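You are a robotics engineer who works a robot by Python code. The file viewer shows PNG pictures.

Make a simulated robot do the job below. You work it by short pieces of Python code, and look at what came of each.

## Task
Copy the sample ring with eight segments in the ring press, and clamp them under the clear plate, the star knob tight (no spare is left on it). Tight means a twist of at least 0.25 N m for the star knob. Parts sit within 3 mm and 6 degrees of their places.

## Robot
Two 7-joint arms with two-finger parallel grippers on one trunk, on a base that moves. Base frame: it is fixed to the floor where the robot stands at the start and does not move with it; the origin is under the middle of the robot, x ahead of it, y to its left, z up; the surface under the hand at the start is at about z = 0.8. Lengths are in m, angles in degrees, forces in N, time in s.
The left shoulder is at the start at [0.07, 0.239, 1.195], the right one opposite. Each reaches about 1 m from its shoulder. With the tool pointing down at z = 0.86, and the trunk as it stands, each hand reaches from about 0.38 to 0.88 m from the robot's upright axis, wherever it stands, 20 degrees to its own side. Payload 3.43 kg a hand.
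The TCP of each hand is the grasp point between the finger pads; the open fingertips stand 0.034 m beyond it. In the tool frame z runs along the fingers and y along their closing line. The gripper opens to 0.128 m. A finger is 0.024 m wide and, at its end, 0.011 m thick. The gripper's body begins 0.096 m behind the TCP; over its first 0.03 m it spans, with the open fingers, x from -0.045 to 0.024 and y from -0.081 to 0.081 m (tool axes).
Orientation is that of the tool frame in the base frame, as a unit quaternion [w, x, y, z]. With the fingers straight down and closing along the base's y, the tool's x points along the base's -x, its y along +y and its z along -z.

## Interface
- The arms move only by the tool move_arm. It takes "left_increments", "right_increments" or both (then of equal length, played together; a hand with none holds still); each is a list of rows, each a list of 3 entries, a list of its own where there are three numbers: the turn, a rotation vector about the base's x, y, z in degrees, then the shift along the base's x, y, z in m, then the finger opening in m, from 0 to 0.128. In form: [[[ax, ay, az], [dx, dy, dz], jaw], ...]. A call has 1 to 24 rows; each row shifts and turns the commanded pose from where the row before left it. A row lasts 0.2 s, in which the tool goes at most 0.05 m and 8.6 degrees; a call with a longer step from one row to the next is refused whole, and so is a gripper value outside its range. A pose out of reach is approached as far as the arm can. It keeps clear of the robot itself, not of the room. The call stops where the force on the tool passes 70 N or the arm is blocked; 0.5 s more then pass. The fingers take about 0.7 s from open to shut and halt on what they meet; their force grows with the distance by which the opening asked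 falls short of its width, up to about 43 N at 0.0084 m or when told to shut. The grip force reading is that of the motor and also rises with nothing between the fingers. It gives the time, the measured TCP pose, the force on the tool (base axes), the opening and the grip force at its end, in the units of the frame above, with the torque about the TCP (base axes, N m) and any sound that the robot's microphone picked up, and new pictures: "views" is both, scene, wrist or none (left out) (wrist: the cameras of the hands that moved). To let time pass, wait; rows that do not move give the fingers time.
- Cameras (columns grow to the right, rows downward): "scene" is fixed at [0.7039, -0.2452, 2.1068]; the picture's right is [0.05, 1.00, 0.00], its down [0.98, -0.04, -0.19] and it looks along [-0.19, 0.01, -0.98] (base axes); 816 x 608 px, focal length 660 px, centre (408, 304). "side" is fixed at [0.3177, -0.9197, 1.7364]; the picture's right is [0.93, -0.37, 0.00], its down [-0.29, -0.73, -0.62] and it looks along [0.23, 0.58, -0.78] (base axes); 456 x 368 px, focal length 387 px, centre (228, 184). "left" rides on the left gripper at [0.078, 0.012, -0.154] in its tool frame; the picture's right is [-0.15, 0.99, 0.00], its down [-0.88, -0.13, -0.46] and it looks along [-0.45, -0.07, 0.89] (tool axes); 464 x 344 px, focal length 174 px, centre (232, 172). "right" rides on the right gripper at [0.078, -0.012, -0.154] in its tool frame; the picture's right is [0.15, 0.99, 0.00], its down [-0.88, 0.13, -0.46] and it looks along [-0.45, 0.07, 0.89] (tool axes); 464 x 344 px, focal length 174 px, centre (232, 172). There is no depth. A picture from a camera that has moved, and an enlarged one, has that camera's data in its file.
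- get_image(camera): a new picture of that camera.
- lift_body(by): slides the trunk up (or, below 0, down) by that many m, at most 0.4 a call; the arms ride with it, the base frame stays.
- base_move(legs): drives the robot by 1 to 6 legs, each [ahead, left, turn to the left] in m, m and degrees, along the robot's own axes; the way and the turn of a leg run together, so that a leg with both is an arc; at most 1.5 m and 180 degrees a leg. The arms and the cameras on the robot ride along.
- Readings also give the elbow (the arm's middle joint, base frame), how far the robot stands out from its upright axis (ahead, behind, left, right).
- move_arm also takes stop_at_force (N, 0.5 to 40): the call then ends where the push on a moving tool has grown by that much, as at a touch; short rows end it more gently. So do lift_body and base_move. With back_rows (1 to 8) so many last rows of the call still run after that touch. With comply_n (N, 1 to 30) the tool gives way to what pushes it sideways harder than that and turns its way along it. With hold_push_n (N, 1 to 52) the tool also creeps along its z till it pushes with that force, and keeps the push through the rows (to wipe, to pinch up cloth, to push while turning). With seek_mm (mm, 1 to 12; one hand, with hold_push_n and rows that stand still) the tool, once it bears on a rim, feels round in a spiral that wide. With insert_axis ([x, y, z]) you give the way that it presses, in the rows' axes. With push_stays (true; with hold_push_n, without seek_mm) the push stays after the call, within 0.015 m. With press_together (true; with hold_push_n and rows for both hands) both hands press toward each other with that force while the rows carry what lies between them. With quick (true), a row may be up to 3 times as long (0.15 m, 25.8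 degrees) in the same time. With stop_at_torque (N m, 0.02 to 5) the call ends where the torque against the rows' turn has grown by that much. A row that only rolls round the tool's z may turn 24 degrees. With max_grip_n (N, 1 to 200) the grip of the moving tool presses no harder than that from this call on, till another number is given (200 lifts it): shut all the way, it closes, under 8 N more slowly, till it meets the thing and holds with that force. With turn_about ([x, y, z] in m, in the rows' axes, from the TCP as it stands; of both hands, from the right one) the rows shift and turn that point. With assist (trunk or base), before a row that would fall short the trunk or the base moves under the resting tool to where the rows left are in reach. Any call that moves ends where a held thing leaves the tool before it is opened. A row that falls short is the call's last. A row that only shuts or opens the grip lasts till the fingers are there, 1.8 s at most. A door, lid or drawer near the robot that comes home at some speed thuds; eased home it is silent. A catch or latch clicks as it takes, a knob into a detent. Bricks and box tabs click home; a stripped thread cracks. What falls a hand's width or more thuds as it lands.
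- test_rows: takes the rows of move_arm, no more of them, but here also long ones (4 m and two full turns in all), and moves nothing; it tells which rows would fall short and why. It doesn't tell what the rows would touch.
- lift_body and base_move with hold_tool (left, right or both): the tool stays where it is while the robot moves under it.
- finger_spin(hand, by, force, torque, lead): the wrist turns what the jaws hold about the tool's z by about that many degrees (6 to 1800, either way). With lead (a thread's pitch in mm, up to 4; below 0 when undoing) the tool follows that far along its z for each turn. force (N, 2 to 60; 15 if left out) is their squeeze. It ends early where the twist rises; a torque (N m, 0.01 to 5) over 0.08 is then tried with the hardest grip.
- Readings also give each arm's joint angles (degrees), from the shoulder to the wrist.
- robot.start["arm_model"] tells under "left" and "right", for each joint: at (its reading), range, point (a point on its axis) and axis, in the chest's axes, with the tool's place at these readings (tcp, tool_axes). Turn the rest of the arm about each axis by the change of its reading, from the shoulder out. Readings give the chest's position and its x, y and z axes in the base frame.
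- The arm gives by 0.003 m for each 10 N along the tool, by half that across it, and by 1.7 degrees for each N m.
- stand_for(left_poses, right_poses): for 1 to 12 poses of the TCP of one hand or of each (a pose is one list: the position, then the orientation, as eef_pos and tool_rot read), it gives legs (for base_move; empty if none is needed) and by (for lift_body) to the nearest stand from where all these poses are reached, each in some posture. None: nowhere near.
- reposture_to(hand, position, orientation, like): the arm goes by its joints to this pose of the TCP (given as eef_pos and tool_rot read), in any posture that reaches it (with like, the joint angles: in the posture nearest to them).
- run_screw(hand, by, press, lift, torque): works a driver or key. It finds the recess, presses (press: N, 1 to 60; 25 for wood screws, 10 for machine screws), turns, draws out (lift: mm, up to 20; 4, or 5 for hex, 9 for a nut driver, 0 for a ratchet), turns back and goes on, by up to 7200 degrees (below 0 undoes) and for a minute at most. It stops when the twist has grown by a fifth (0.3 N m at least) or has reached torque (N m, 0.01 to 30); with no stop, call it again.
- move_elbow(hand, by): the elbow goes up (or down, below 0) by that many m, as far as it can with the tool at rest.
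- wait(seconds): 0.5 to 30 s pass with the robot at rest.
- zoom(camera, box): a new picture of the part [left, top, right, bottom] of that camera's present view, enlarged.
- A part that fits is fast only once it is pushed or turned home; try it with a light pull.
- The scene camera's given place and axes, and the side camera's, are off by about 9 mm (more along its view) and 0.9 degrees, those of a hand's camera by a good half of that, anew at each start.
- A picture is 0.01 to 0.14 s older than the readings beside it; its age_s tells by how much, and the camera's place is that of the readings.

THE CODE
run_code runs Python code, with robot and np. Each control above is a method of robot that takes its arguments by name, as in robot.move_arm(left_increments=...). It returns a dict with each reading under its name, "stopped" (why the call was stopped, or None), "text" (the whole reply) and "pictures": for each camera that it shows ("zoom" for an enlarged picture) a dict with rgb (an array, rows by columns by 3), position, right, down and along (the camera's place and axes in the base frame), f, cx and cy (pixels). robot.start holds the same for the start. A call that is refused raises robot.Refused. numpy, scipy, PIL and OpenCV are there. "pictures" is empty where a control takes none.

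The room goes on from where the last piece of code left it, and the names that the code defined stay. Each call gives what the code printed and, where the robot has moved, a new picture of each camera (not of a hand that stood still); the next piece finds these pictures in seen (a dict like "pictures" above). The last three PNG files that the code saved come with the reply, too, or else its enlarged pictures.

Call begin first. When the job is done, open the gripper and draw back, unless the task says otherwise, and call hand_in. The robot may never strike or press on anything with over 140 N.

Request:
begin()

```text
The code runs in /workdir/runs/start0.
time: 0.0
left_eef_pos: [0.5897, -0.0864, 1.0817]
left_tool_rot: [-0.001, 0.0, 1.0, 0.001]
left_ft_force: [0.5, -0.1, -1.5]
left_moment: [-0.01, 0.0, -0.01]
left_grip_width: 0.128
left_grip_force: 0.0
left_joint angles: [100.5, 4.1, -85.5, 82.4, -80.3, 96.5, -100.7]
left_elbow: [0.4908, 0.2371, 1.2726]
right_eef_pos: [0.367, -0.4769, 1.1586]
right_tool_rot: [-0.001, 0.0, 1.0, 0.0]
right_ft_force: [-0.1, -0.4, -0.7]
right_moment: [0.02, 0.04, 0.0]
right_grip_width: 0.1281
right_grip_force: 0.0
right_joint angles: [12.8, 119.1, 0.1, 123.5, -58.6, 85.6, -151.1]
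right_elbow: [0.0534, -0.6144, 1.4059]
trunk travel left (down, up): [-0.675, 0.265]
robot x, y, heading: [-0.0015, 0.0032, -0.3]
stands out: [0.635, 0.299, 0.309, 0.704]
chest position: [0.0045, -0.0021, 1.1956]
chest axes: [[1.0, 0.0, -0.0032], [0.0, 1.0, 0.0021], [0.0032, -0.0021, 1.0]]
at 0 s; pictures: scene, right, left, side
```

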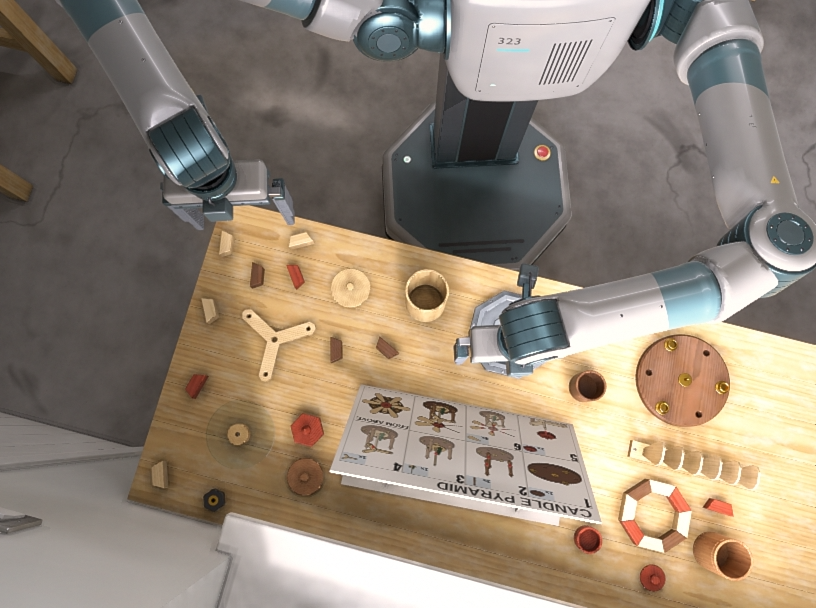

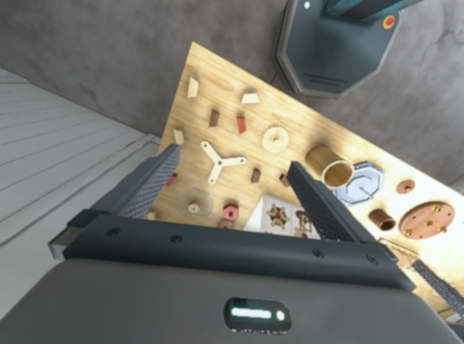

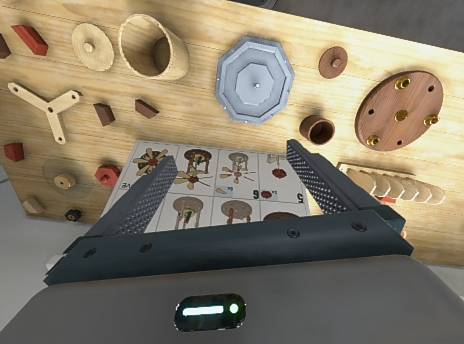

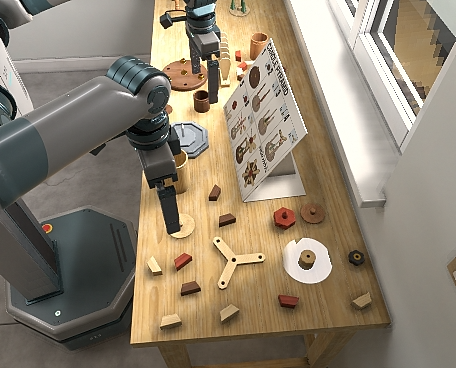

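```python
from PIL import Image
def sv(r,name,key=None):
    p=r['pictures']; 
    k=key or list(p.keys())[0]
    Image.fromarray(p[k]['rgb']).save(name); return p[k]
z1=sv(robot.zoom(camera='scene',box=[590,450,770,585]),'a.png')
z2=sv(robot.zoom(camera='scene',box=[130,210,420,420]),'b.png')
z3=sv(robot.zoom(camera='scene',box=[120,360,350,530]),'c.png')
print({k:v for k,v in z1.items() if k!='rgb'}, z1['rgb'].shape)
print(robot.start.keys())
print(robot.start['arm_model'])
```

```text
{'position': array([ 0.7039, -0.2452,  2.1068]), 'right': array([0.0454, 0.999 , 0.    ]), 'down': array([ 0.9806, -0.0445, -0.1906]), 'along': array([-0.1904,  0.0087, -0.9817]), 'f': 2970.2, 'cx': -817.0, 'cy': -657.5, 'age_s': 0.049} (608, 816, 3)
dict_keys(['stopped', 'text', 'time', 'left_eef_pos', 'left_tool_rot', 'left_ft_force', 'left_moment', 'left_grip_width', 'left_grip_force', 'left_joint angles', 'left_elbow', 'right_eef_pos', 'right_tool_rot', 'right_ft_force', 'right_moment', 'right_grip_width', 'right_grip_force', 'right_joint angles', 'right_elbow', 'trunk travel left (down, up)', 'robot x, y, heading', 'stands out', 'chest position', 'chest axes', 'pictures', 'arm_model'])
{'left': {'at': [100.54, 4.13, -85.47, 82.45, -80.33, 96.46, -100.71], 'range': [[-66.0, 170.0], [-23.0, 147.0], [-147.0, 147.0], [2.0, 144.0], [-164.0, 164.0], [-115.0, 115.0], [-172.0, 172.0]], 'point': [[0.0661, 0.1658, 0.0002], [0.0661, 0.2419, 0.0001], [0.1921, 0.2512, 0.0239], [0.4878, 0.2405, 0.0825], [0.5391, 0.142, 0.1007], [0.5812, -0.0814, 0.1274], [0.5815, -0.0816, 0.0724]], 'axis': [[0.0, -1.0, 0.0021], [-0.186, 0.002, 0.9825], [-0.98, -0.0724, -0.1854], [0.191, -0.0808, -0.9783], [-0.1842, 0.976, -0.1166], [0.9825, 0.186, 0.0047], [-0.0054, 0.0031, 1.0]], 'slides': [False, False, False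, False, False, False, False], 'tcp': [0.5825, -0.0821, -0.1086], 'tool_axes': [[-1.0, -0.0002, -0.0054], [-0.0002, 1.0, -0.0031], [0.0054, -0.0031, -1.0]]}, 'right': {'at': [12.83, 119.15, 0.15, 123.48, -58.63, 85.6, -151.07], 'range': [[-66.0, 170.0], [-23.0, 147.0], [-147.0, 147.0], [2.0, 144.0], [-164.0, 164.0], [-115.0, 115.0], [-172.0, 172.0]], 'point': [[0.0661, -0.1608, 0.0009], [0.0661, -0.237, 0.0011], [0.052, -0.3491, 0.0623], [0.0509, -0.6106, 0.2126], [0.1595, -0.5824, 0.2217], [0.3592, -0.4719, 0.205], [0.3595, -0.472, 0.15]], 'axis': [[0.0, -1.0, 0.0021], [-0.9743, -0.0005, -0.2251], [-0.1097, -0.8724, 0.4764], [-0.1991, 0.4888, 0.8493], [0.8727, 0.4827, -0.0732], [-0.4842, 0.8749, -0.0043], [0.0051, -0.002, -1.0]], 'slides': [False, False, False, False, False, False, False], 'tcp': [0.3604, -0.4724, -0.031], 'tool_axes': [[-1.0, -0.0006, -0.0051], [-0.0005, 1.0, -0.002], [0.0051, -0.002, -1.0]]}}
at 0 s; pictures: a.png, b.png, c.png
```

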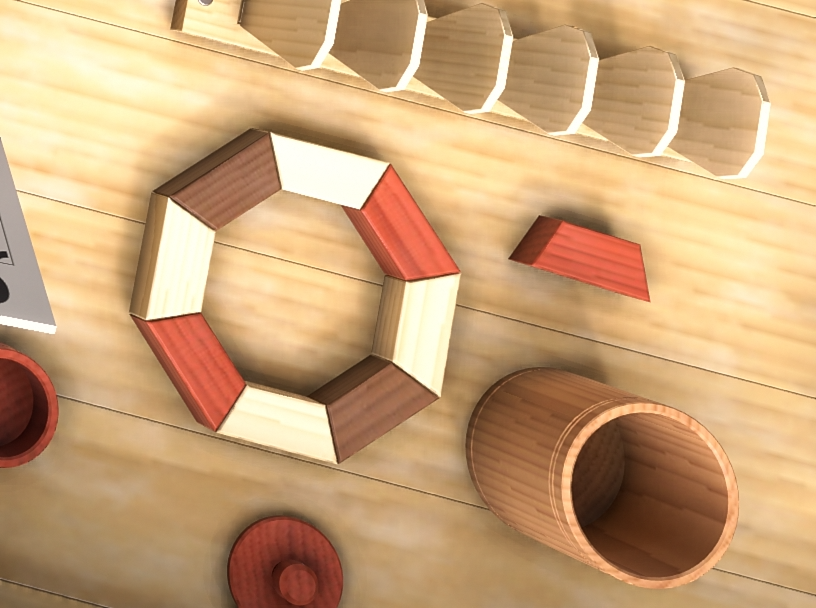

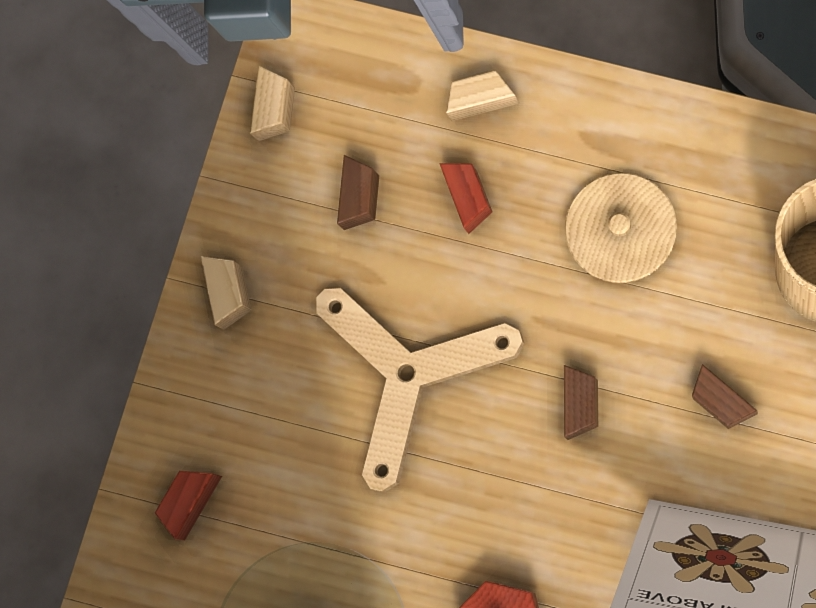

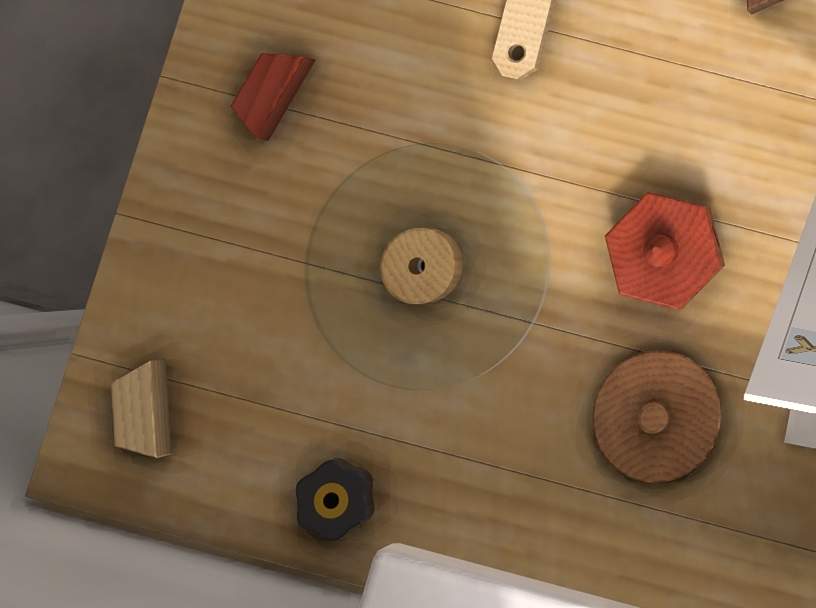

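```python
z1=sv(robot.zoom(camera='left',box=[195,25,320,135]),'a.png')
z2=sv(robot.zoom(camera='side',box=[130,170,400,350]),'b.png')
z3=sv(robot.zoom(camera='side',box=[150,90,260,180]),'c.png')
print(robot.start['text'])
```

```text
time: 0.0
left_eef_pos: [0.5897, -0.0864, 1.0817]
left_tool_rot: [-0.001, 0.0, 1.0, 0.001]
left_ft_force: [0.5, -0.1, -1.5]
left_moment: [-0.01, 0.0, -0.01]
left_grip_width: 0.128
left_grip_force: 0.0
left_joint angles: [100.5, 4.1, -85.5, 82.4, -80.3, 96.5, -100.7]
left_elbow: [0.4908, 0.2371, 1.2726]
right_eef_pos: [0.367, -0.4769, 1.1586]
right_tool_rot: [-0.001, 0.0, 1.0, 0.0]
right_ft_force: [-0.1, -0.4, -0.7]
right_moment: [0.02, 0.04, 0.0]
right_grip_width: 0.1281
right_grip_force: 0.0
right_joint angles: [12.8, 119.1, 0.1, 123.5, -58.6, 85.6, -151.1]
right_elbow: [0.0534, -0.6144, 1.4059]
trunk travel left (down, up): [-0.675, 0.265]
robot x, y, heading: [-0.0015, 0.0032, -0.3]
stands out: [0.635, 0.299, 0.309, 0.704]
chest position: [0.0045, -0.0021, 1.1956]
chest axes: [[1.0, 0.0, -0.0032], [0.0, 1.0, 0.0021], [0.0032, -0.0021, 1.0]]
at 0 s; pictures: a.png, b.png, c.png
```

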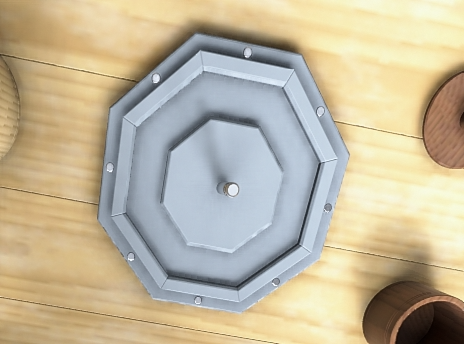

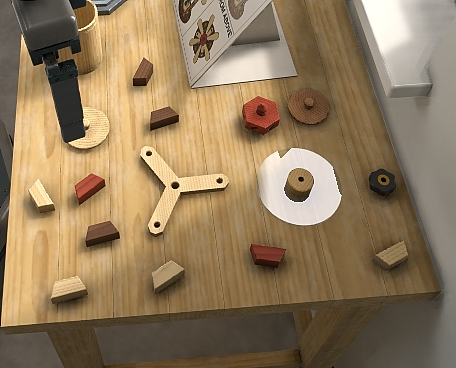

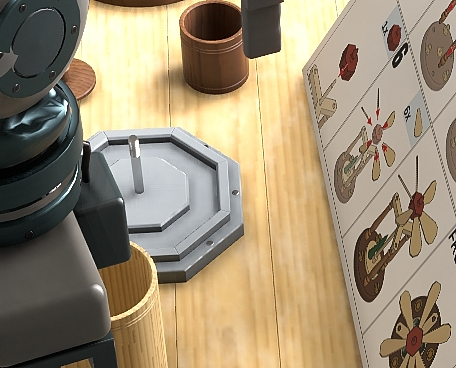

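```python
import cv2, pickle
from scipy.spatial.transform import Rotation as Rot
def ray(p,u,v):
    d=np.array(p['along'])+np.array(p['right'])*(u-p['cx'])/p['f']+np.array(p['down'])*(v-p['cy'])/p['f']
    return np.array(p['position']),d/np.linalg.norm(d)
def onz(p,u,v,z):
    o,d=ray(p,u,v); return o+d*(z-o[2])/d[2]
def proj(p,X):
    d=np.array(X)-np.array(p['position']); a=d@np.array(p['along'])
    return np.stack([p['cx']+p['f']*(d@np.array(p['right']))/a, p['cy']+p['f']*(d@np.array(p['down']))/a],-1)
def tri(obs):
    A=np.zeros((3,3));b=np.zeros(3)
    for p,u,v in obs:
        o,d=ray(p,u,v);M=np.eye(3)-np.outer(d,d);A+=M;b+=M@o
    X=np.linalg.solve(A,b)
    return X,[np.round(proj(p,X)-[u,v],1) for p,u,v in obs]
S0=robot.start['pictures']['scene'];D0=robot.start['pictures']['side'];L0=robot.start['pictures']['left'];R0=robot.start['pictures']['right']
np.set_printoptions(precision=4,suppress=True)
for n,(u,v) in dict(L1=(226,243),L2=(301,240),L3=(210,310),L4=(160,473),B1=(257,274),B2=(336,348),B3=(387,346),R1=(295,275),R2=(196,385),R3=(718,507),plate=(238,434),knob=(214,500),sample=(656,516),cup=(427,300),press=(508,335)).items():
    print(n,onz(S0,u,v,0.81))
print('press L',onz(L0,254,81,0.81))
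print('tri hub',tri([(S0,274.5,339.5),(D0,234.5,260),(R0,219,161)]))
print('cup top',tri([(S0,427,291),(L0,146,45),(R0,337,174)]))
print('card top corner',tri([(S0,331,471),(D0,311,132)]))
print('card bot corner',tri([(S0,362,385),(D0,243,201)]))
print('sill corner',tri([(S0,226,514),(D0,385,198)]))
print('table corner',tri([(S0,128,498),(D0,391,322)]),tri([(S0,222,203),(D0,131,342)]))
```

```text
L1 [ 0.3089 -0.5988  0.81  ]
L2 [ 0.3095 -0.4459  0.81  ]
L3 [ 0.4466 -0.6298  0.81  ]
L4 [ 0.759  -0.7213  0.81  ]
B1 [ 0.3768 -0.5357  0.81  ]
B2 [ 0.5345 -0.38    0.81  ]
B3 [ 0.5351 -0.2791  0.81  ]
R1 [ 0.3824 -0.4591  0.81  ]
R2 [ 0.5948 -0.6554  0.81  ]
R3 [0.8694 0.3339 0.81  ]
plate [ 0.6927 -0.5729  0.81  ]
knob [ 0.8134 -0.6179  0.81  ]
sample [0.8803 0.2149 0.81  ]
cup [ 0.446  -0.1953  0.81  ]
press [ 0.524  -0.0383  0.81  ]
press L [ 0.5167 -0.0271  0.81  ]
tri hub (array([ 0.5087, -0.495 ,  0.8254]), [array([ 1.7, -2.9]), array([1.7, 1.2]), array([0.1, 0.9])])
cup top (array([ 0.4506, -0.1959,  0.9229]), [array([ 1.6, -0.6]), array([-1.6,  4.3]), array([ 0.9, -1.5])])
card top corner (array([ 0.7552, -0.3632,  1.0807]), [array([ 0.5, -0.8]), array([0.5, 0. ])])
card bot corner (array([ 0.6054, -0.3272,  0.8249]), [array([ 1.4, -2.8]), array([2. , 0.2])])
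sill corner (array([ 0.8326, -0.5523,  1.015 ]), [array([-8. ,  9.7]), array([-8.6, -0.7])])
table corner (array([ 0.7974, -0.7749,  0.8138]), [array([ 2.4, -2.7]), array([2.7, 0.4])]) (array([ 0.2197, -0.5995,  0.8285]), [array([ 1.5, -4.7]), array([4.5, 0.3])])
at 0 s; pictures: none, as the robot has not moved
```

```python
R0m=np.diag([-1.,1,-1])
state=dict(robot.start)
def upd(r):
    global state
    state={**state,**r}; return r
def q2R(q): return Rot.from_quat([q[1],q[2],q[3],q[0]]).as_matrix()
def R2q(R):
    q=Rot.from_matrix(R).as_quat(); return [float(q[3]),float(q[0]),float(q[1]),float(q[2])]
def Rz(a): return Rot.from_euler('z',a,degrees=True).as_matrix()
def Rdown(yaw): return Rz(yaw)@R0m
def pos(h): return np.array(state[h+'_eef_pos'],float)
def rot(h): return q2R(state[h+'_tool_rot'])
def yaw(h):
    y=rot(h)[:,1]; return np.degrees(np.arctan2(-y[0],y[1]))
jawcmd={'left':0.128,'right':0.128}
def mkrows(h,p=None,R=None,jaw=None,step=0.03,astep=7,dyaw=None):
    p0=pos(h);dp=np.zeros(3) if p is None else np.array(p,float)-p0
    rv=np.zeros(3) if R is None else Rot.from_matrix(R@rot(h).T).as_rotvec(degrees=True)
    if dyaw is not None: rv=np.array([0,0,dyaw],float)
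    j=jawcmd[h] if jaw is None else jaw
    n=max(1,int(np.ceil(max(np.linalg.norm(dp)/step,np.linalg.norm(rv)/astep))))
    return [[(rv/n).tolist(),(dp/n).tolist(),float(j)] for _ in range(n)]
def show(h):
    print(h,'p',pos(h),'yaw %.1f'%yaw(h),'z',rot(h)[:,2].round(3),'F',state[h+'_ft_force'],'M',state[h+'_moment'],'w',state[h+'_grip_width'],'gf',state[h+'_grip_force'],'q',state[h+'_joint angles'],'stop',state['stopped'])
def run(h,rows,**kw):
    r=None
    for i in range(0,len(rows),24):
        r=upd(robot.move_arm(**{h+'_increments':rows[i:i+24]},**kw)); jawcmd[h]=rows[min(i+23,len(rows)-1)][2]
        for l in r['text'].split('\n'):
            if any(w in l.lower() for w in ['sound','heard','short','thud','click']): print('  >>',l)
        if r['stopped']: print('  STOPPED',r['stopped']); break
    return r
def goto(h,p=None,R=None,jaw=None,step=0.03,astep=7,dyaw=None,**kw):
    return run(h,mkrows(h,p,R,jaw,step,astep,dyaw),**kw)
def test(h,p=None,R=None,dyaw=None):
    rows=mkrows(h,p,R,None,0.05,8,dyaw)
    if len(rows)>24: rows=mkrows(h,p,R,None,0.15,20,dyaw)
    return robot.test_rows(**{h+'_increments':rows})['text']
goto('left',[0.56,-0.086,1.17]);show('left')
print(test('left',[0.66,0.30,1.15],Rdown(10)))
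r=goto('left',[0.66,0.30,1.15],Rdown(10));show('left')
print(r['text'])
```

```text
left p [ 0.5583 -0.0853  1.1725] yaw -0.0 z [-0.002  0.004 -1.   ] F [-0.2, -0.4, 0.3] M [-0.02, 0.02, 0.01] w 0.128 gf 0.0 q [109.8, 4.2, -83.9, 82.7, -71.2, 99.6, -98.9] stop None
every row is in reach
left p [0.6604 0.3006 1.1481] yaw 9.8 z [ 0.004 -0.006 -1.   ] F [-0.5, -0.6, 0.7] M [0.01, 0.02, 0.02] w 0.128 gf 0.0 q [108.3, 41.9, -90.9, 83.3, -77.6, 102.1, -127.6] stop None
time: 6.5
left_eef_pos: [0.6604, 0.3006, 1.1481]
left_tool_rot: [0.002, -0.085, 0.996, -0.003]
left_ft_force: [-0.5, -0.6, 0.7]
left_moment: [0.01, 0.02, 0.02]
left_grip_width: 0.128
left_grip_force: 0.0
left_joint angles: [108.3, 41.9, -90.9, 83.3, -77.6, 102.1, -127.6]
left_elbow: [0.3932, 0.5, 1.3057]
right_eef_pos: [0.367, -0.4765, 1.1588]
right_tool_rot: [-0.001, 0.0, 1.0, 0.001]
right_ft_force: [1.0, 0.3, 0.5]
right_moment: [-0.03, 0.01, -0.04]
right_grip_width: 0.1281
right_grip_force: 0.0
right_joint angles: [12.9, 118.8, -0.3, 123.6, -59.0, 85.5, -151.1]
right_elbow: [0.056, -0.6162, 1.4077]
left joints allow a turn about the tool's z of: [40.0, -310.0]
trunk travel left (down, up): [-0.675, 0.265]
robot x, y, heading: [-0.0015, 0.0032, -0.3]
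stands out: [0.715, 0.299, 0.574, 0.703]
chest position: [0.0035, -0.002, 1.1975]
chest axes: [[1.0, 0.0, -0.0031], [0.0, 1.0, 0.0007], [0.0031, -0.0007, 1.0]]
at 7 s; pictures: scene, left, side
```

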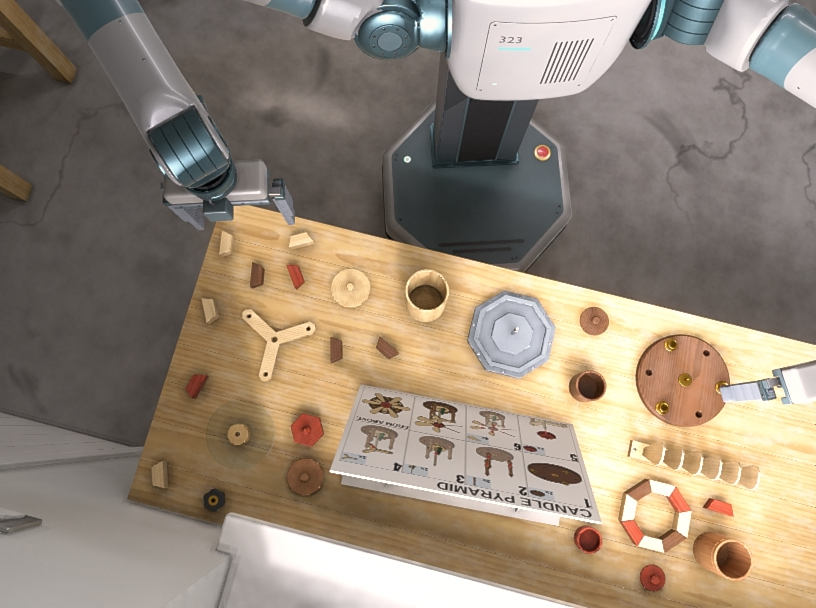

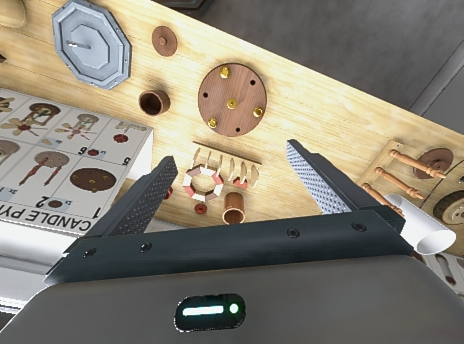

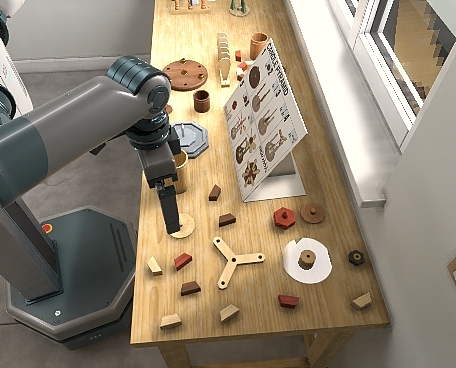

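```python
Zp=sv(robot.zoom(camera='scene',box=[444,283,580,385]),'a.png')
Zs=sv(robot.zoom(camera='left',box=[172,152,262,220]),'b.png')
Zs2=sv(robot.zoom(camera='scene',box=[610,465,746,567]),'c.png')
```

```text
at 7 s; pictures: a.png, b.png, c.png
```

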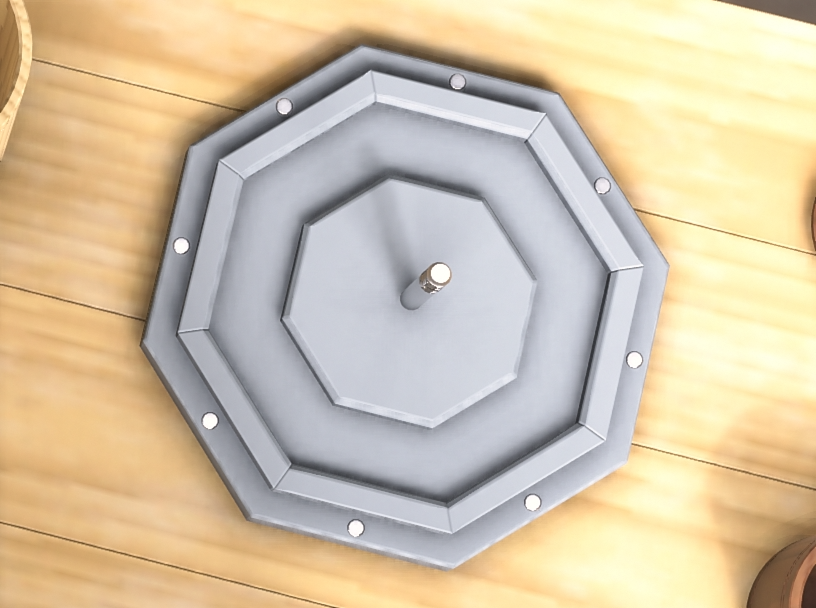

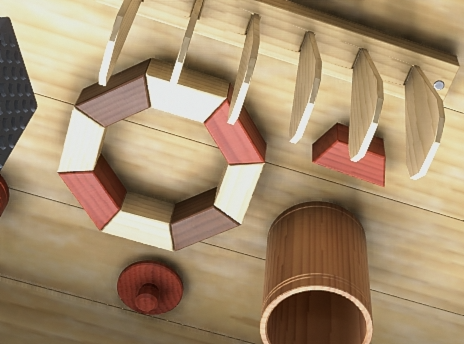

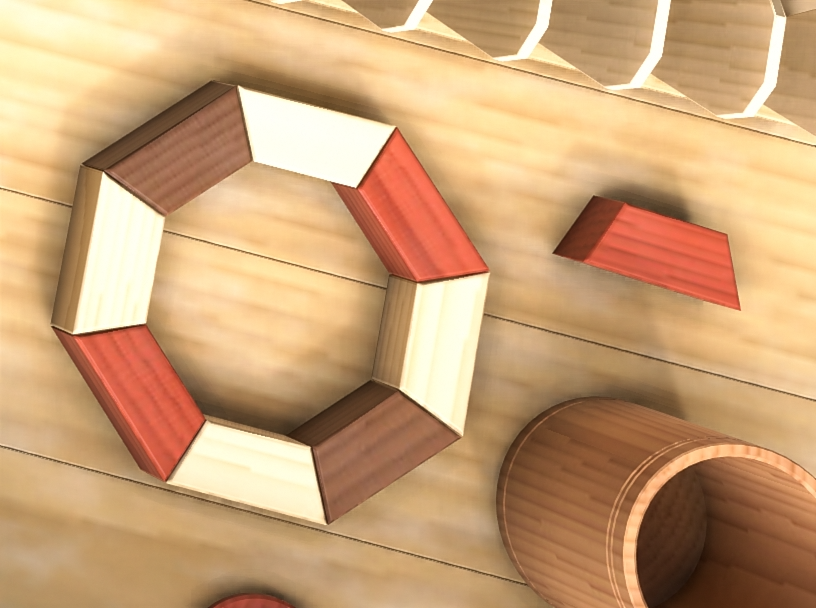

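```python
print(test('right',[0.50,-0.05,1.10],Rdown(0)))
r=goto('right',[0.50,-0.05,1.10],Rdown(0));show('right')
r=goto('right',[0.50,-0.04,1.0],Rdown(0));show('right')
print([l for l in r['text'].split('\n') if 'allow' in l])
print(robot.get_image(camera='right')['pictures']['right'].keys())
```

```text
right hand would fall short: row 9, 10 (row 9: joint 1, 2 at its end (1 is at the shoulder); short by 0.025 m and 0.0 degrees; another posture of the arm reaches the last pose; with assist the robot looks for a place from which the rows are in reach)
  >> right hand out of reach, approached as far as the arm can: row 14 (row 14: joint 1, 2 at its end (1 is at the shoulder); short by 0.014 m and 0.0 degrees)
right p [ 0.4782 -0.1152  1.1103] yaw -0.0 z [-0.002  0.    -1.   ] F [0.8, 0.7, -0.3] M [0.02, 0.0, -0.03] w 0.1281 gf 0.0 q [-65.6, 146.5, 85.7, 119.5, -67.9, 88.1, -95.2] stop None
  >> right hand out of reach, approached as far as the arm can: row 1 (row 1: joint 1, 2 at its end (1 is at the shoulder); short by 0.024 m and 0.0 degrees)
right p [ 0.4788 -0.1132  1.1089] yaw -0.0 z [-0.002  0.    -1.   ] F [0.6, 0.8, -0.4] M [0.0, -0.02, -0.03] w 0.1281 gf 0.0 q [-65.7, 146.6, 85.6, 119.5, -68.1, 87.9, -95.1] stop None
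["right joints allow a turn about the tool's z of: [260.0, -70.0]"]
dict_keys(['position', 'right', 'down', 'along', 'f', 'cx', 'cy', 'age_s', 'rgb'])
at 11 s; pictures: scene, right, side
```

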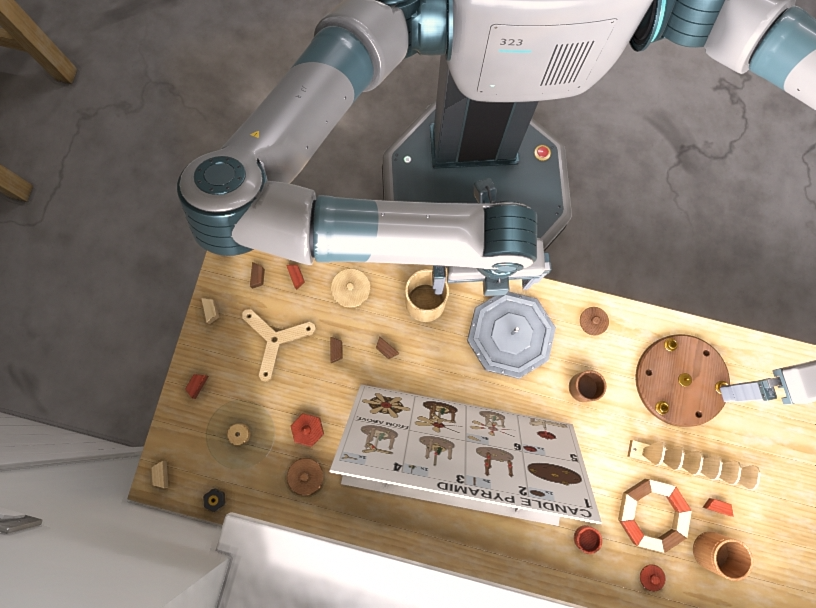

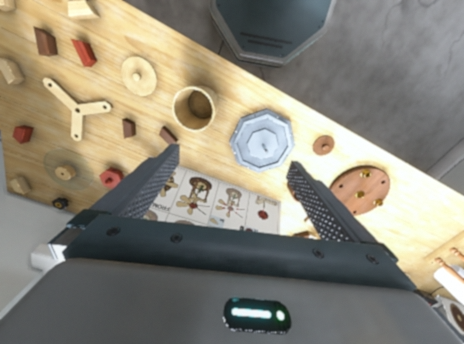

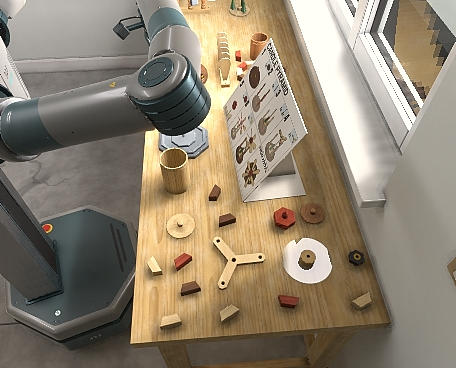

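```python
r=goto('right',[0.42,-0.35,1.22],Rdown(0));show('right')
try:
    r=upd(robot.reposture_to(hand='right',position=[0.45,-0.30,1.20],orientation=R2q(Rdown(0)),like=[110,45,-90,115,-70,90,-110]))
    print(r['text'])
except robot.Refused as e: print('refused',e)
```

```text
right p [ 0.421  -0.3528  1.2178] yaw -0.0 z [-0.002  0.002 -1.   ] F [0.2, 0.0, -0.3] M [-0.02, 0.04, 0.02] w 0.1281 gf 0.1 q [-38.6, 116.7, 71.9, 119.7, -56.5, 103.3, -123.3] stop None
time: 22.4
left_eef_pos: [0.66, 0.3009, 1.1458]
left_tool_rot: [0.002, -0.089, 0.996, -0.003]
left_ft_force: [0.3, -0.6, 0.3]
left_moment: [-0.02, -0.06, -0.01]
left_grip_width: 0.128
left_grip_force: 0.1
left_joint angles: [108.8, 41.8, -91.3, 83.3, -77.2, 102.2, -127.1]
left_elbow: [0.3936, 0.5016, 1.305]
right_eef_pos: [0.4493, -0.3018, 1.2007]
right_tool_rot: [-0.002, 0.002, 1.0, 0.002]
right_ft_force: [0.2, 0.3, -0.2]
right_moment: [0.02, -0.02, -0.01]
right_grip_width: 0.1281
right_grip_force: 0.1
right_joint angles: [122.0, 57.3, -88.8, 119.1, -60.4, 105.2, -113.8]
right_elbow: [0.2897, -0.5812, 1.3344]
trunk travel left (down, up): [-0.675, 0.265]
robot x, y, heading: [-0.0015, 0.0032, -0.3]
stands out: [0.715, 0.299, 0.575, 0.654]
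chest position: [0.0042, -0.0005, 1.1945]
chest axes: [[1.0, 0.0, -0.0039], [0.0, 1.0, 0.0003], [0.0039, -0.0003, 1.0]]
at 22 s; pictures: scene, right, side
```

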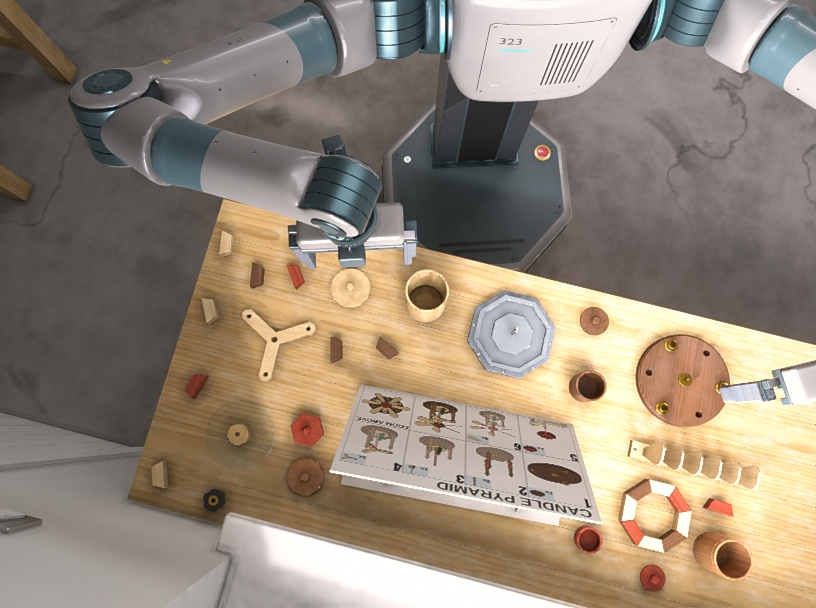

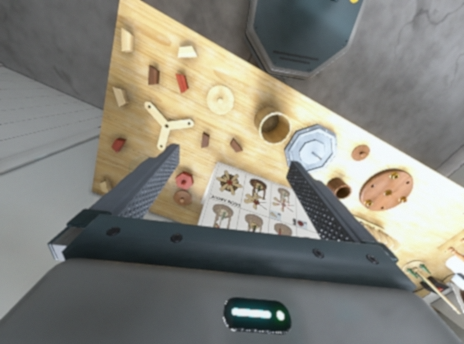

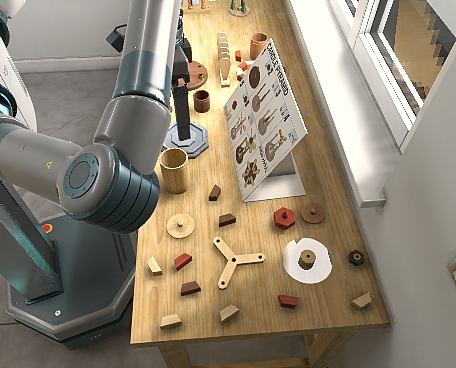

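```python
q=R2q(Rdown(0))
poses=[[0.52,0.03,0.87]+q,[0.57,-0.03,0.95]+q,[0.76,-0.72,0.85]+q,[0.81,-0.62,0.85]+q,[0.81,-0.62,0.98]+q,[0.31,-0.6,0.85]+q,[0.31,-0.445,0.85]+q]
print(robot.stand_for(right_poses=poses))
for P in ([0.5,-0.04,1.0],[0.52,0.03,0.87],[0.76,-0.72,0.85],[0.81,-0.62,0.85],[0.69,-0.57,0.87],[0.31,-0.445,0.85]):
    print(P,test('right',P,Rdown(0)))
sv(robot.zoom(camera='side',box=[280,130,456,330]),'a.png')
sv(robot.zoom(camera='scene',box=[60,400,340,608]),'b.png')
```

```text
{'stopped': None, 'text': 'legs: [[0.3, -0.15, 0.0]]\nby: 0.2', 'legs': [[0.3, -0.15, 0.0]], 'by': 0.2, 'pictures': {}}
[0.5, -0.04, 1.0] every row is in reach
[0.52, 0.03, 0.87] every row is in reach
[0.76, -0.72, 0.85] right hand would fall short: row 9, 10, 11, 12, 13 (row 9: joint 7 at its end (1 is at the shoulder); short by 0.014 m and 0.0 degrees; no clear posture reaches the last pose from here; it does with the base 0.2 m ahead and 0.0 to the left; with assist the robot looks for a place from which the rows are in reach)
[0.81, -0.62, 0.85] right hand would fall short: row 9, 10, 11, 12 (row 9: joint 7 at its end (1 is at the shoulder); short by 0.011 m and 0.0 degrees; no clear posture reaches the last pose from here; it does with the base 0.2 m ahead and 0.0 to the left; with assist the robot looks for a place from which the rows are in reach)
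[0.69, -0.57, 0.87] right hand would fall short: row 10 (row 10: joint 7 at its end (1 is at the shoulder); short by 0.019 m and 0.0 degrees; another posture of the arm reaches the last pose; with assist the robot looks for a place from which the rows are in reach)
[0.31, -0.445, 0.85] every row is in reach
at 22 s; pictures: scene, side, a.png, b.png
```

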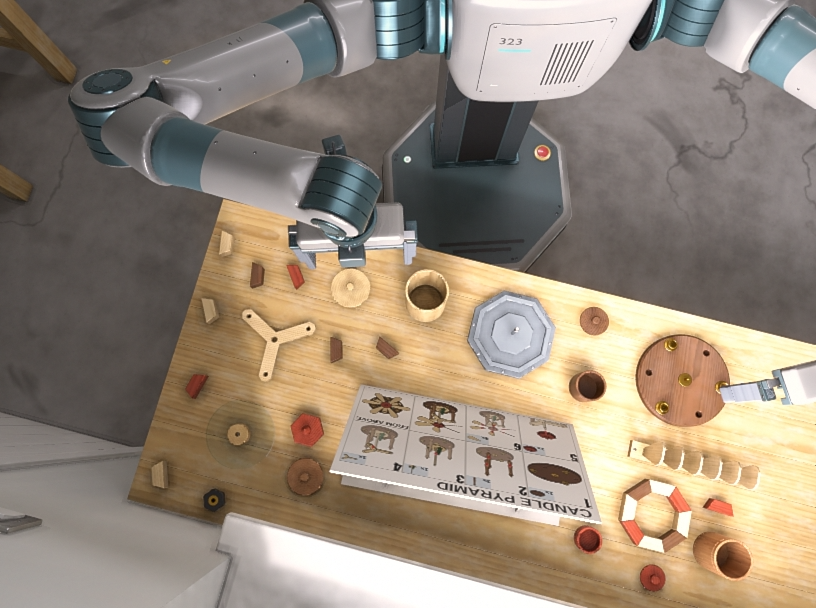

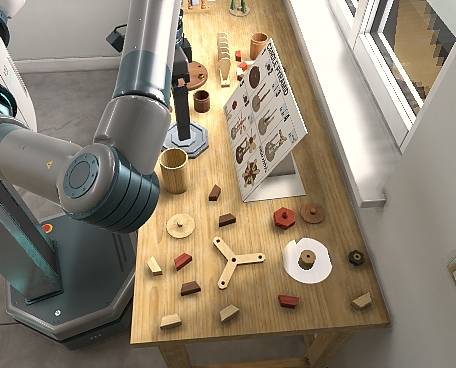

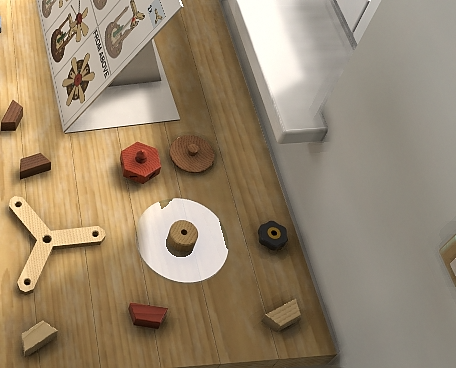

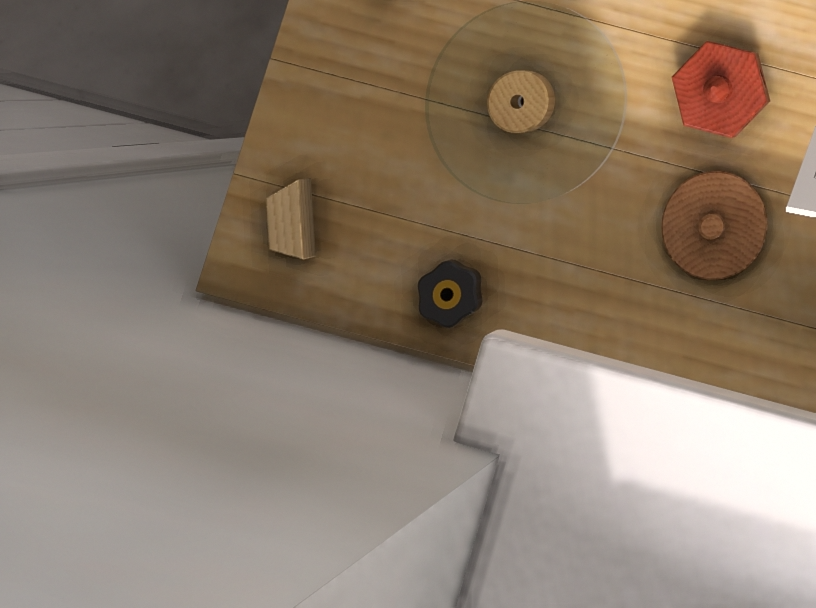

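```python
SZ={'scene':(816,608),'side':(456,368),'left':(464,344),'right':(464,344)}
def snap(cam): return robot.get_image(camera=cam)['pictures'][cam]
def zoomat(cam,X,half,p=None,corr=None):
    p=p or snap(cam); pc=corr(p) if corr else p
    uv=proj(pc,X); d=(np.array(X)-pc['position'])@pc['along']
    W,H=SZ[cam]; hh=max(p['f']*half/d,H/12); hw=hh*W/H
    hw=min(hw,W/2);hh=min(hh,H/2)
    u=np.clip(uv[0],hw,W-hw);v=np.clip(uv[1],hh,H-hh)
    z=robot.zoom(camera=cam,box=[int(round(u-hw)),int(round(v-hh)),int(round(u+hw)),int(round(v+hh))])['pictures']
    z=dict(list(z.values())[0]); z['cam']=cam
    if cam in('left','right'): z['tcp']=pos(cam); z['R']=rot(cam); z['q']=list(state[cam+'_joint angles'])
    return z
def allow(h): return [l for l in state['text'].split('\n') if 'allow' in l]
PC=np.array([0.52,-0.035,0.83])
cal=[]
r=goto('right',[0.50,-0.04,1.10],Rdown(0));show('right');print(allow('right'))
r=goto('right',[0.52,-0.04,1.0],Rdown(0));show('right');print(allow('right'))
cal.append(zoomat('right',PC,0.11))
Image.fromarray(cal[-1]['rgb']).save('a.png')
```

```text
right p [ 0.4997 -0.0378  1.0983] yaw 0.2 z [ 0.    -0.006 -1.   ] F [0.1, -0.4, 0.7] M [-0.02, 0.02, 0.03] w 0.1281 gf 0.1 q [111.5, 22.4, -93.9, 111.4, -70.1, 87.2, -92.5] stop None
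["right joints allow a turn about the tool's z of: [300.0, -80.0]"]
right p [ 0.5202 -0.0433  1.0014] yaw -0.2 z [ 0.006  0.002 -1.   ] F [0.7, -0.8, 0.1] M [-0.01, 0.0, -0.02] w 0.1281 gf 0.0 q [103.7, 22.9, -99.6, 112.2, -80.3, 81.3, -92.2] stop None
["right joints allow a turn about the tool's z of: [290.0, -80.0]"]
at 27 s; pictures: scene, right, side, a.png
```

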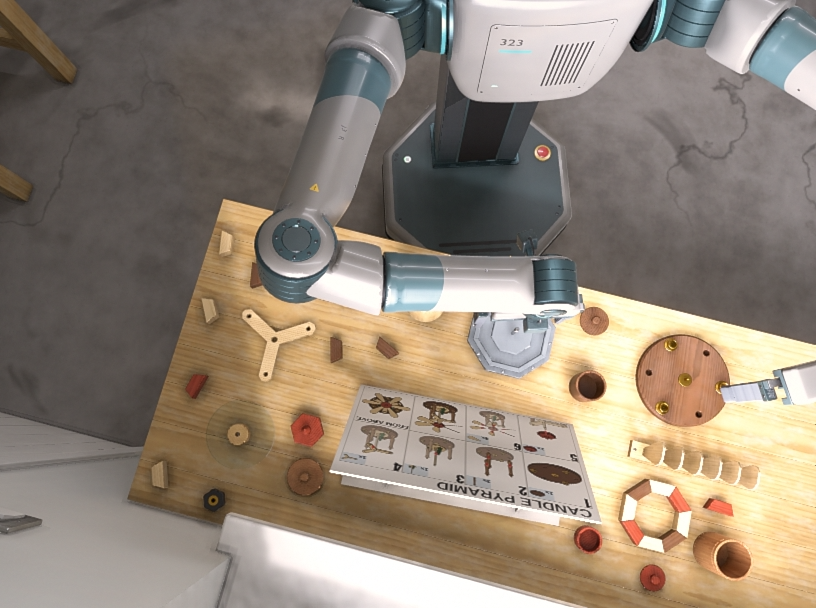

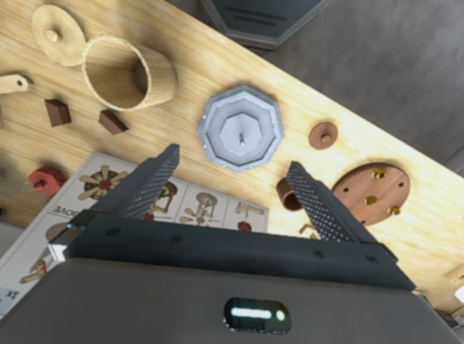

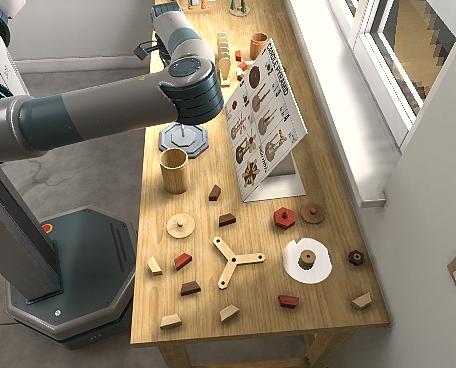

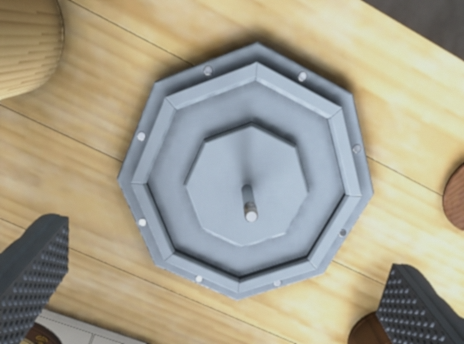

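```python
def view(P,R,dy=None):
    if dy is not None: goto('right',P,dyaw=dy,astep=8)
    else: goto('right',P,R)
    upd(robot.wait(seconds=0.5))
    show('right')
    cal.append(zoomat('right',PC,0.11))
view([0.51,-0.04,1.0],Rdown(45))
view([0.51,-0.03,1.0],Rdown(-50))
view([0.50,-0.03,1.0],Rdown(-110))
view([0.49,-0.03,1.0],Rdown(-170))
view([0.51,-0.04,1.0],Rdown(-230))
view([0.52,-0.04,1.0],Rdown(-140))
def mosaic(ims,nc,name):
    ims=[i['rgb'] if isinstance(i,dict) else i for i in ims]
    h=max(i.shape[0] for i in ims);w=max(i.shape[1] for i in ims)
    nr=-(-len(ims)//nc);M=np.zeros((nr*h,nc*w,3),np.uint8)
    for k,i in enumerate(ims): M[k//nc*h:k//nc*h+i.shape[0],k%nc*w:k%nc*w+i.shape[1]]=i
    Image.fromarray(M).save(name)
mosaic(cal[1:],3,'a.png')
```

```text
right p [ 0.5107 -0.0367  1.0004] yaw 45.2 z [-0.004 -0.002 -1.   ] F [-0.1, -0.2, -0.6] M [0.01, -0.02, -0.02] w 0.1281 gf 0.0 q [101.2, 22.5, -96.7, 113.2, -81.6, 83.8, -135.6] stop None
right p [ 0.5082 -0.0306  0.9993] yaw -49.8 z [-0.003 -0.003 -1.   ] F [0.0, -0.5, 0.8] M [-0.02, -0.02, 0.02] w 0.1281 gf 0.0 q [105.5, 20.7, -102.4, 112.7, -79.1, 78.6, -40.8] stop None
right p [ 0.5011 -0.0301  1.    ] yaw -110.2 z [-0.004 -0.008 -1.   ] F [-0.4, 0.7, 0.4] M [-0.01, 0.01, -0.03] w 0.1281 gf 0.1 q [109.5, 19.7, -106.7, 114.0, -76.9, 74.3, 20.0] stop None
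right p [ 0.4905 -0.0294  1.0002] yaw -169.7 z [ 0.005 -0.008 -1.   ] F [-0.4, -0.1, -0.5] M [0.0, -0.02, -0.03] w 0.1281 gf 0.0 q [114.6, 18.2, -112.1, 116.1, -74.4, 68.5, 80.2] stop None
right p [ 0.5095 -0.0402  0.9999] yaw 129.8 z [ 0.006 -0.005 -1.   ] F [0.1, -0.3, -0.3] M [-0.01, 0.0, -0.02] w 0.1281 gf 0.1 q [118.9, 17.4, -118.9, 113.9, -70.9, 63.0, 135.0] stop None
right p [ 0.5195 -0.0411  1.0009] yaw -139.9 z [-0.004 -0.006 -1.   ] F [0.2, -0.2, 0.2] M [0.03, -0.02, 0.0] w 0.1281 gf 0.1 q [110.8, 20.5, -109.1, 111.6, -75.6, 72.9, 45.6] stop None
at 46 s; pictures: scene, right, side, a.png
```

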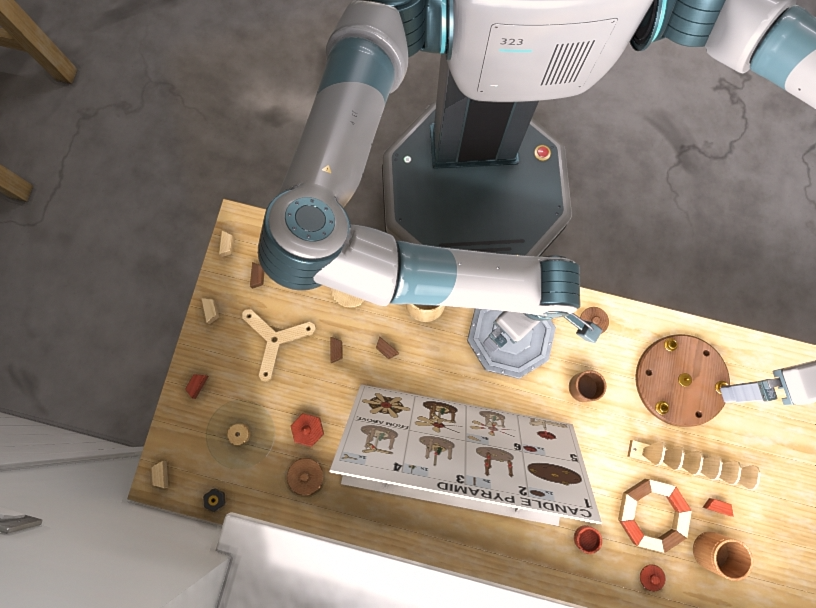

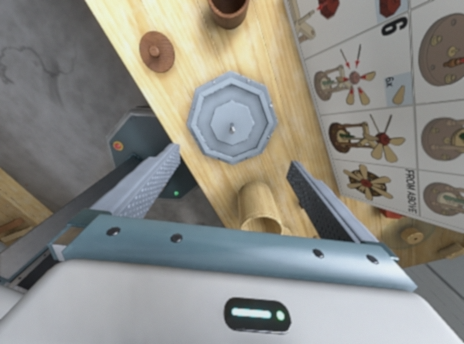

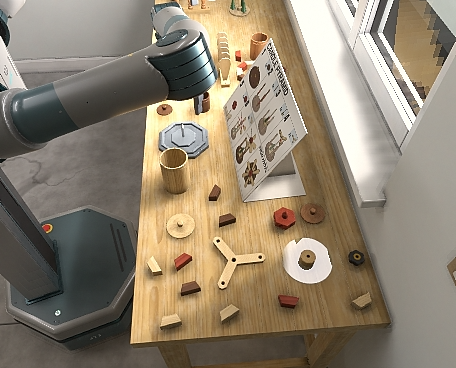

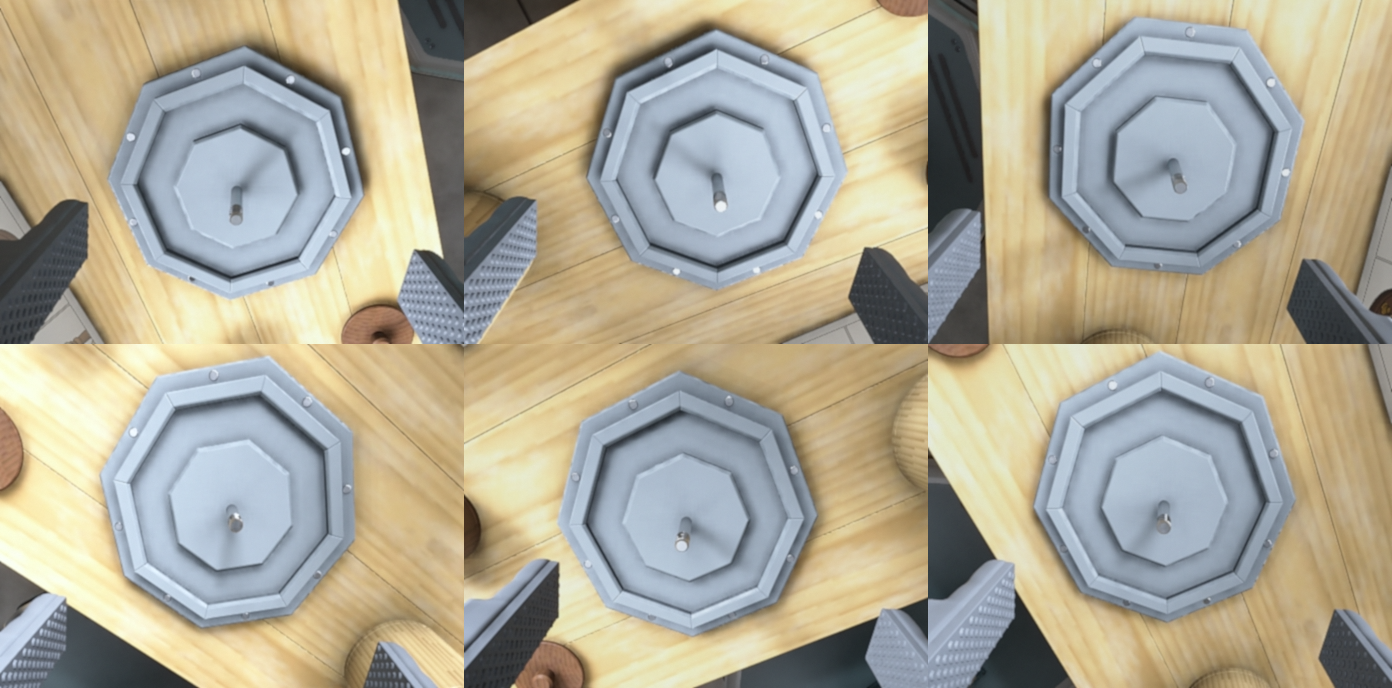

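```python
def Rax(ax,a): return Rot.from_rotvec(np.array(ax,float)/np.linalg.norm(ax)*a,degrees=True).as_matrix()
view([0.52,-0.04,1.02],Rdown(-60))
view([0.46,-0.04,1.0],Rax([0,1,0],-20)@Rdown(0))
view([0.52,-0.11,1.02],Rax([1,0,0],22)@Rdown(0))
view([0.54,0.02,1.0],Rax([1,0,0],-15)@Rdown(-20))
view([0.57,-0.04,1.0],Rax([0,1,0],12)@Rdown(0))
view([0.53,-0.03,0.95],Rdown(-14))
view([0.47,-0.03,1.12],Rdown(-14))
mosaic(cal[7:],4,'a.png')
```

```text
right p [ 0.52   -0.038   1.0209] yaw -60.3 z [-0.008 -0.002 -1.   ] F [-0.2, -0.2, -0.1] M [0.03, -0.03, 0.01] w 0.1281 gf 0.1 q [107.2, 21.8, -101.6, 110.9, -76.6, 79.9, -33.4] stop None
right p [ 0.4604 -0.0421  0.9981] yaw 0.1 z [ 0.339  0.    -0.941] F [0.2, 0.9, 0.1] M [0.03, -0.03, 0.0] w 0.1281 gf 0.1 q [110.0, 19.5, -105.2, 134.7, -100.9, 79.1, -63.9] stop None
right p [ 0.5202 -0.1092  1.0204] yaw 0.3 z [ 0.005  0.382 -0.924] F [0.0, 0.4, -0.1] M [0.01, -0.03, 0.01] w 0.1281 gf 0.1 q [102.7, 44.2, -98.3, 119.7, -75.8, 64.4, -107.2] stop None
right p [0.5402 0.0219 0.9992] yaw -21.1 z [-0.003 -0.263 -0.965] F [-0.4, -0.6, -0.3] M [0.03, 0.0, 0.03] w 0.1281 gf 0.0 q [109.5, 3.8, -109.1, 95.5, -72.6, 86.5, -74.0] stop None
right p [ 0.5699 -0.0423  1.0023] yaw 0.2 z [-0.207 -0.    -0.978] F [-1.2, 0.6, -0.2] M [0.02, -0.01, 0.0] w 0.1281 gf 0.0 q [102.2, 19.2, -101.4, 92.7, -67.7, 86.1, -109.9] stop None
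right p [ 0.5299 -0.0298  0.948 ] yaw -14.2 z [-0.002 -0.004 -1.   ] F [0.3, 0.3, -0.4] M [-0.03, 0.01, 0.0] w 0.1281 gf 0.1 q [103.1, 19.3, -107.9, 109.7, -82.8, 73.5, -78.4] stop None
right p [ 0.4691 -0.0301  1.1208] yaw -13.7 z [ 0.001  0.006 -1.   ] F [-0.4, 0.0, -0.2] M [0.01, 0.05, 0.0] w 0.1281 gf 0.0 q [118.0, 21.7, -96.5, 114.6, -65.0, 82.9, -76.4] stop None
at 65 s; pictures: scene, right, side, a.png
```

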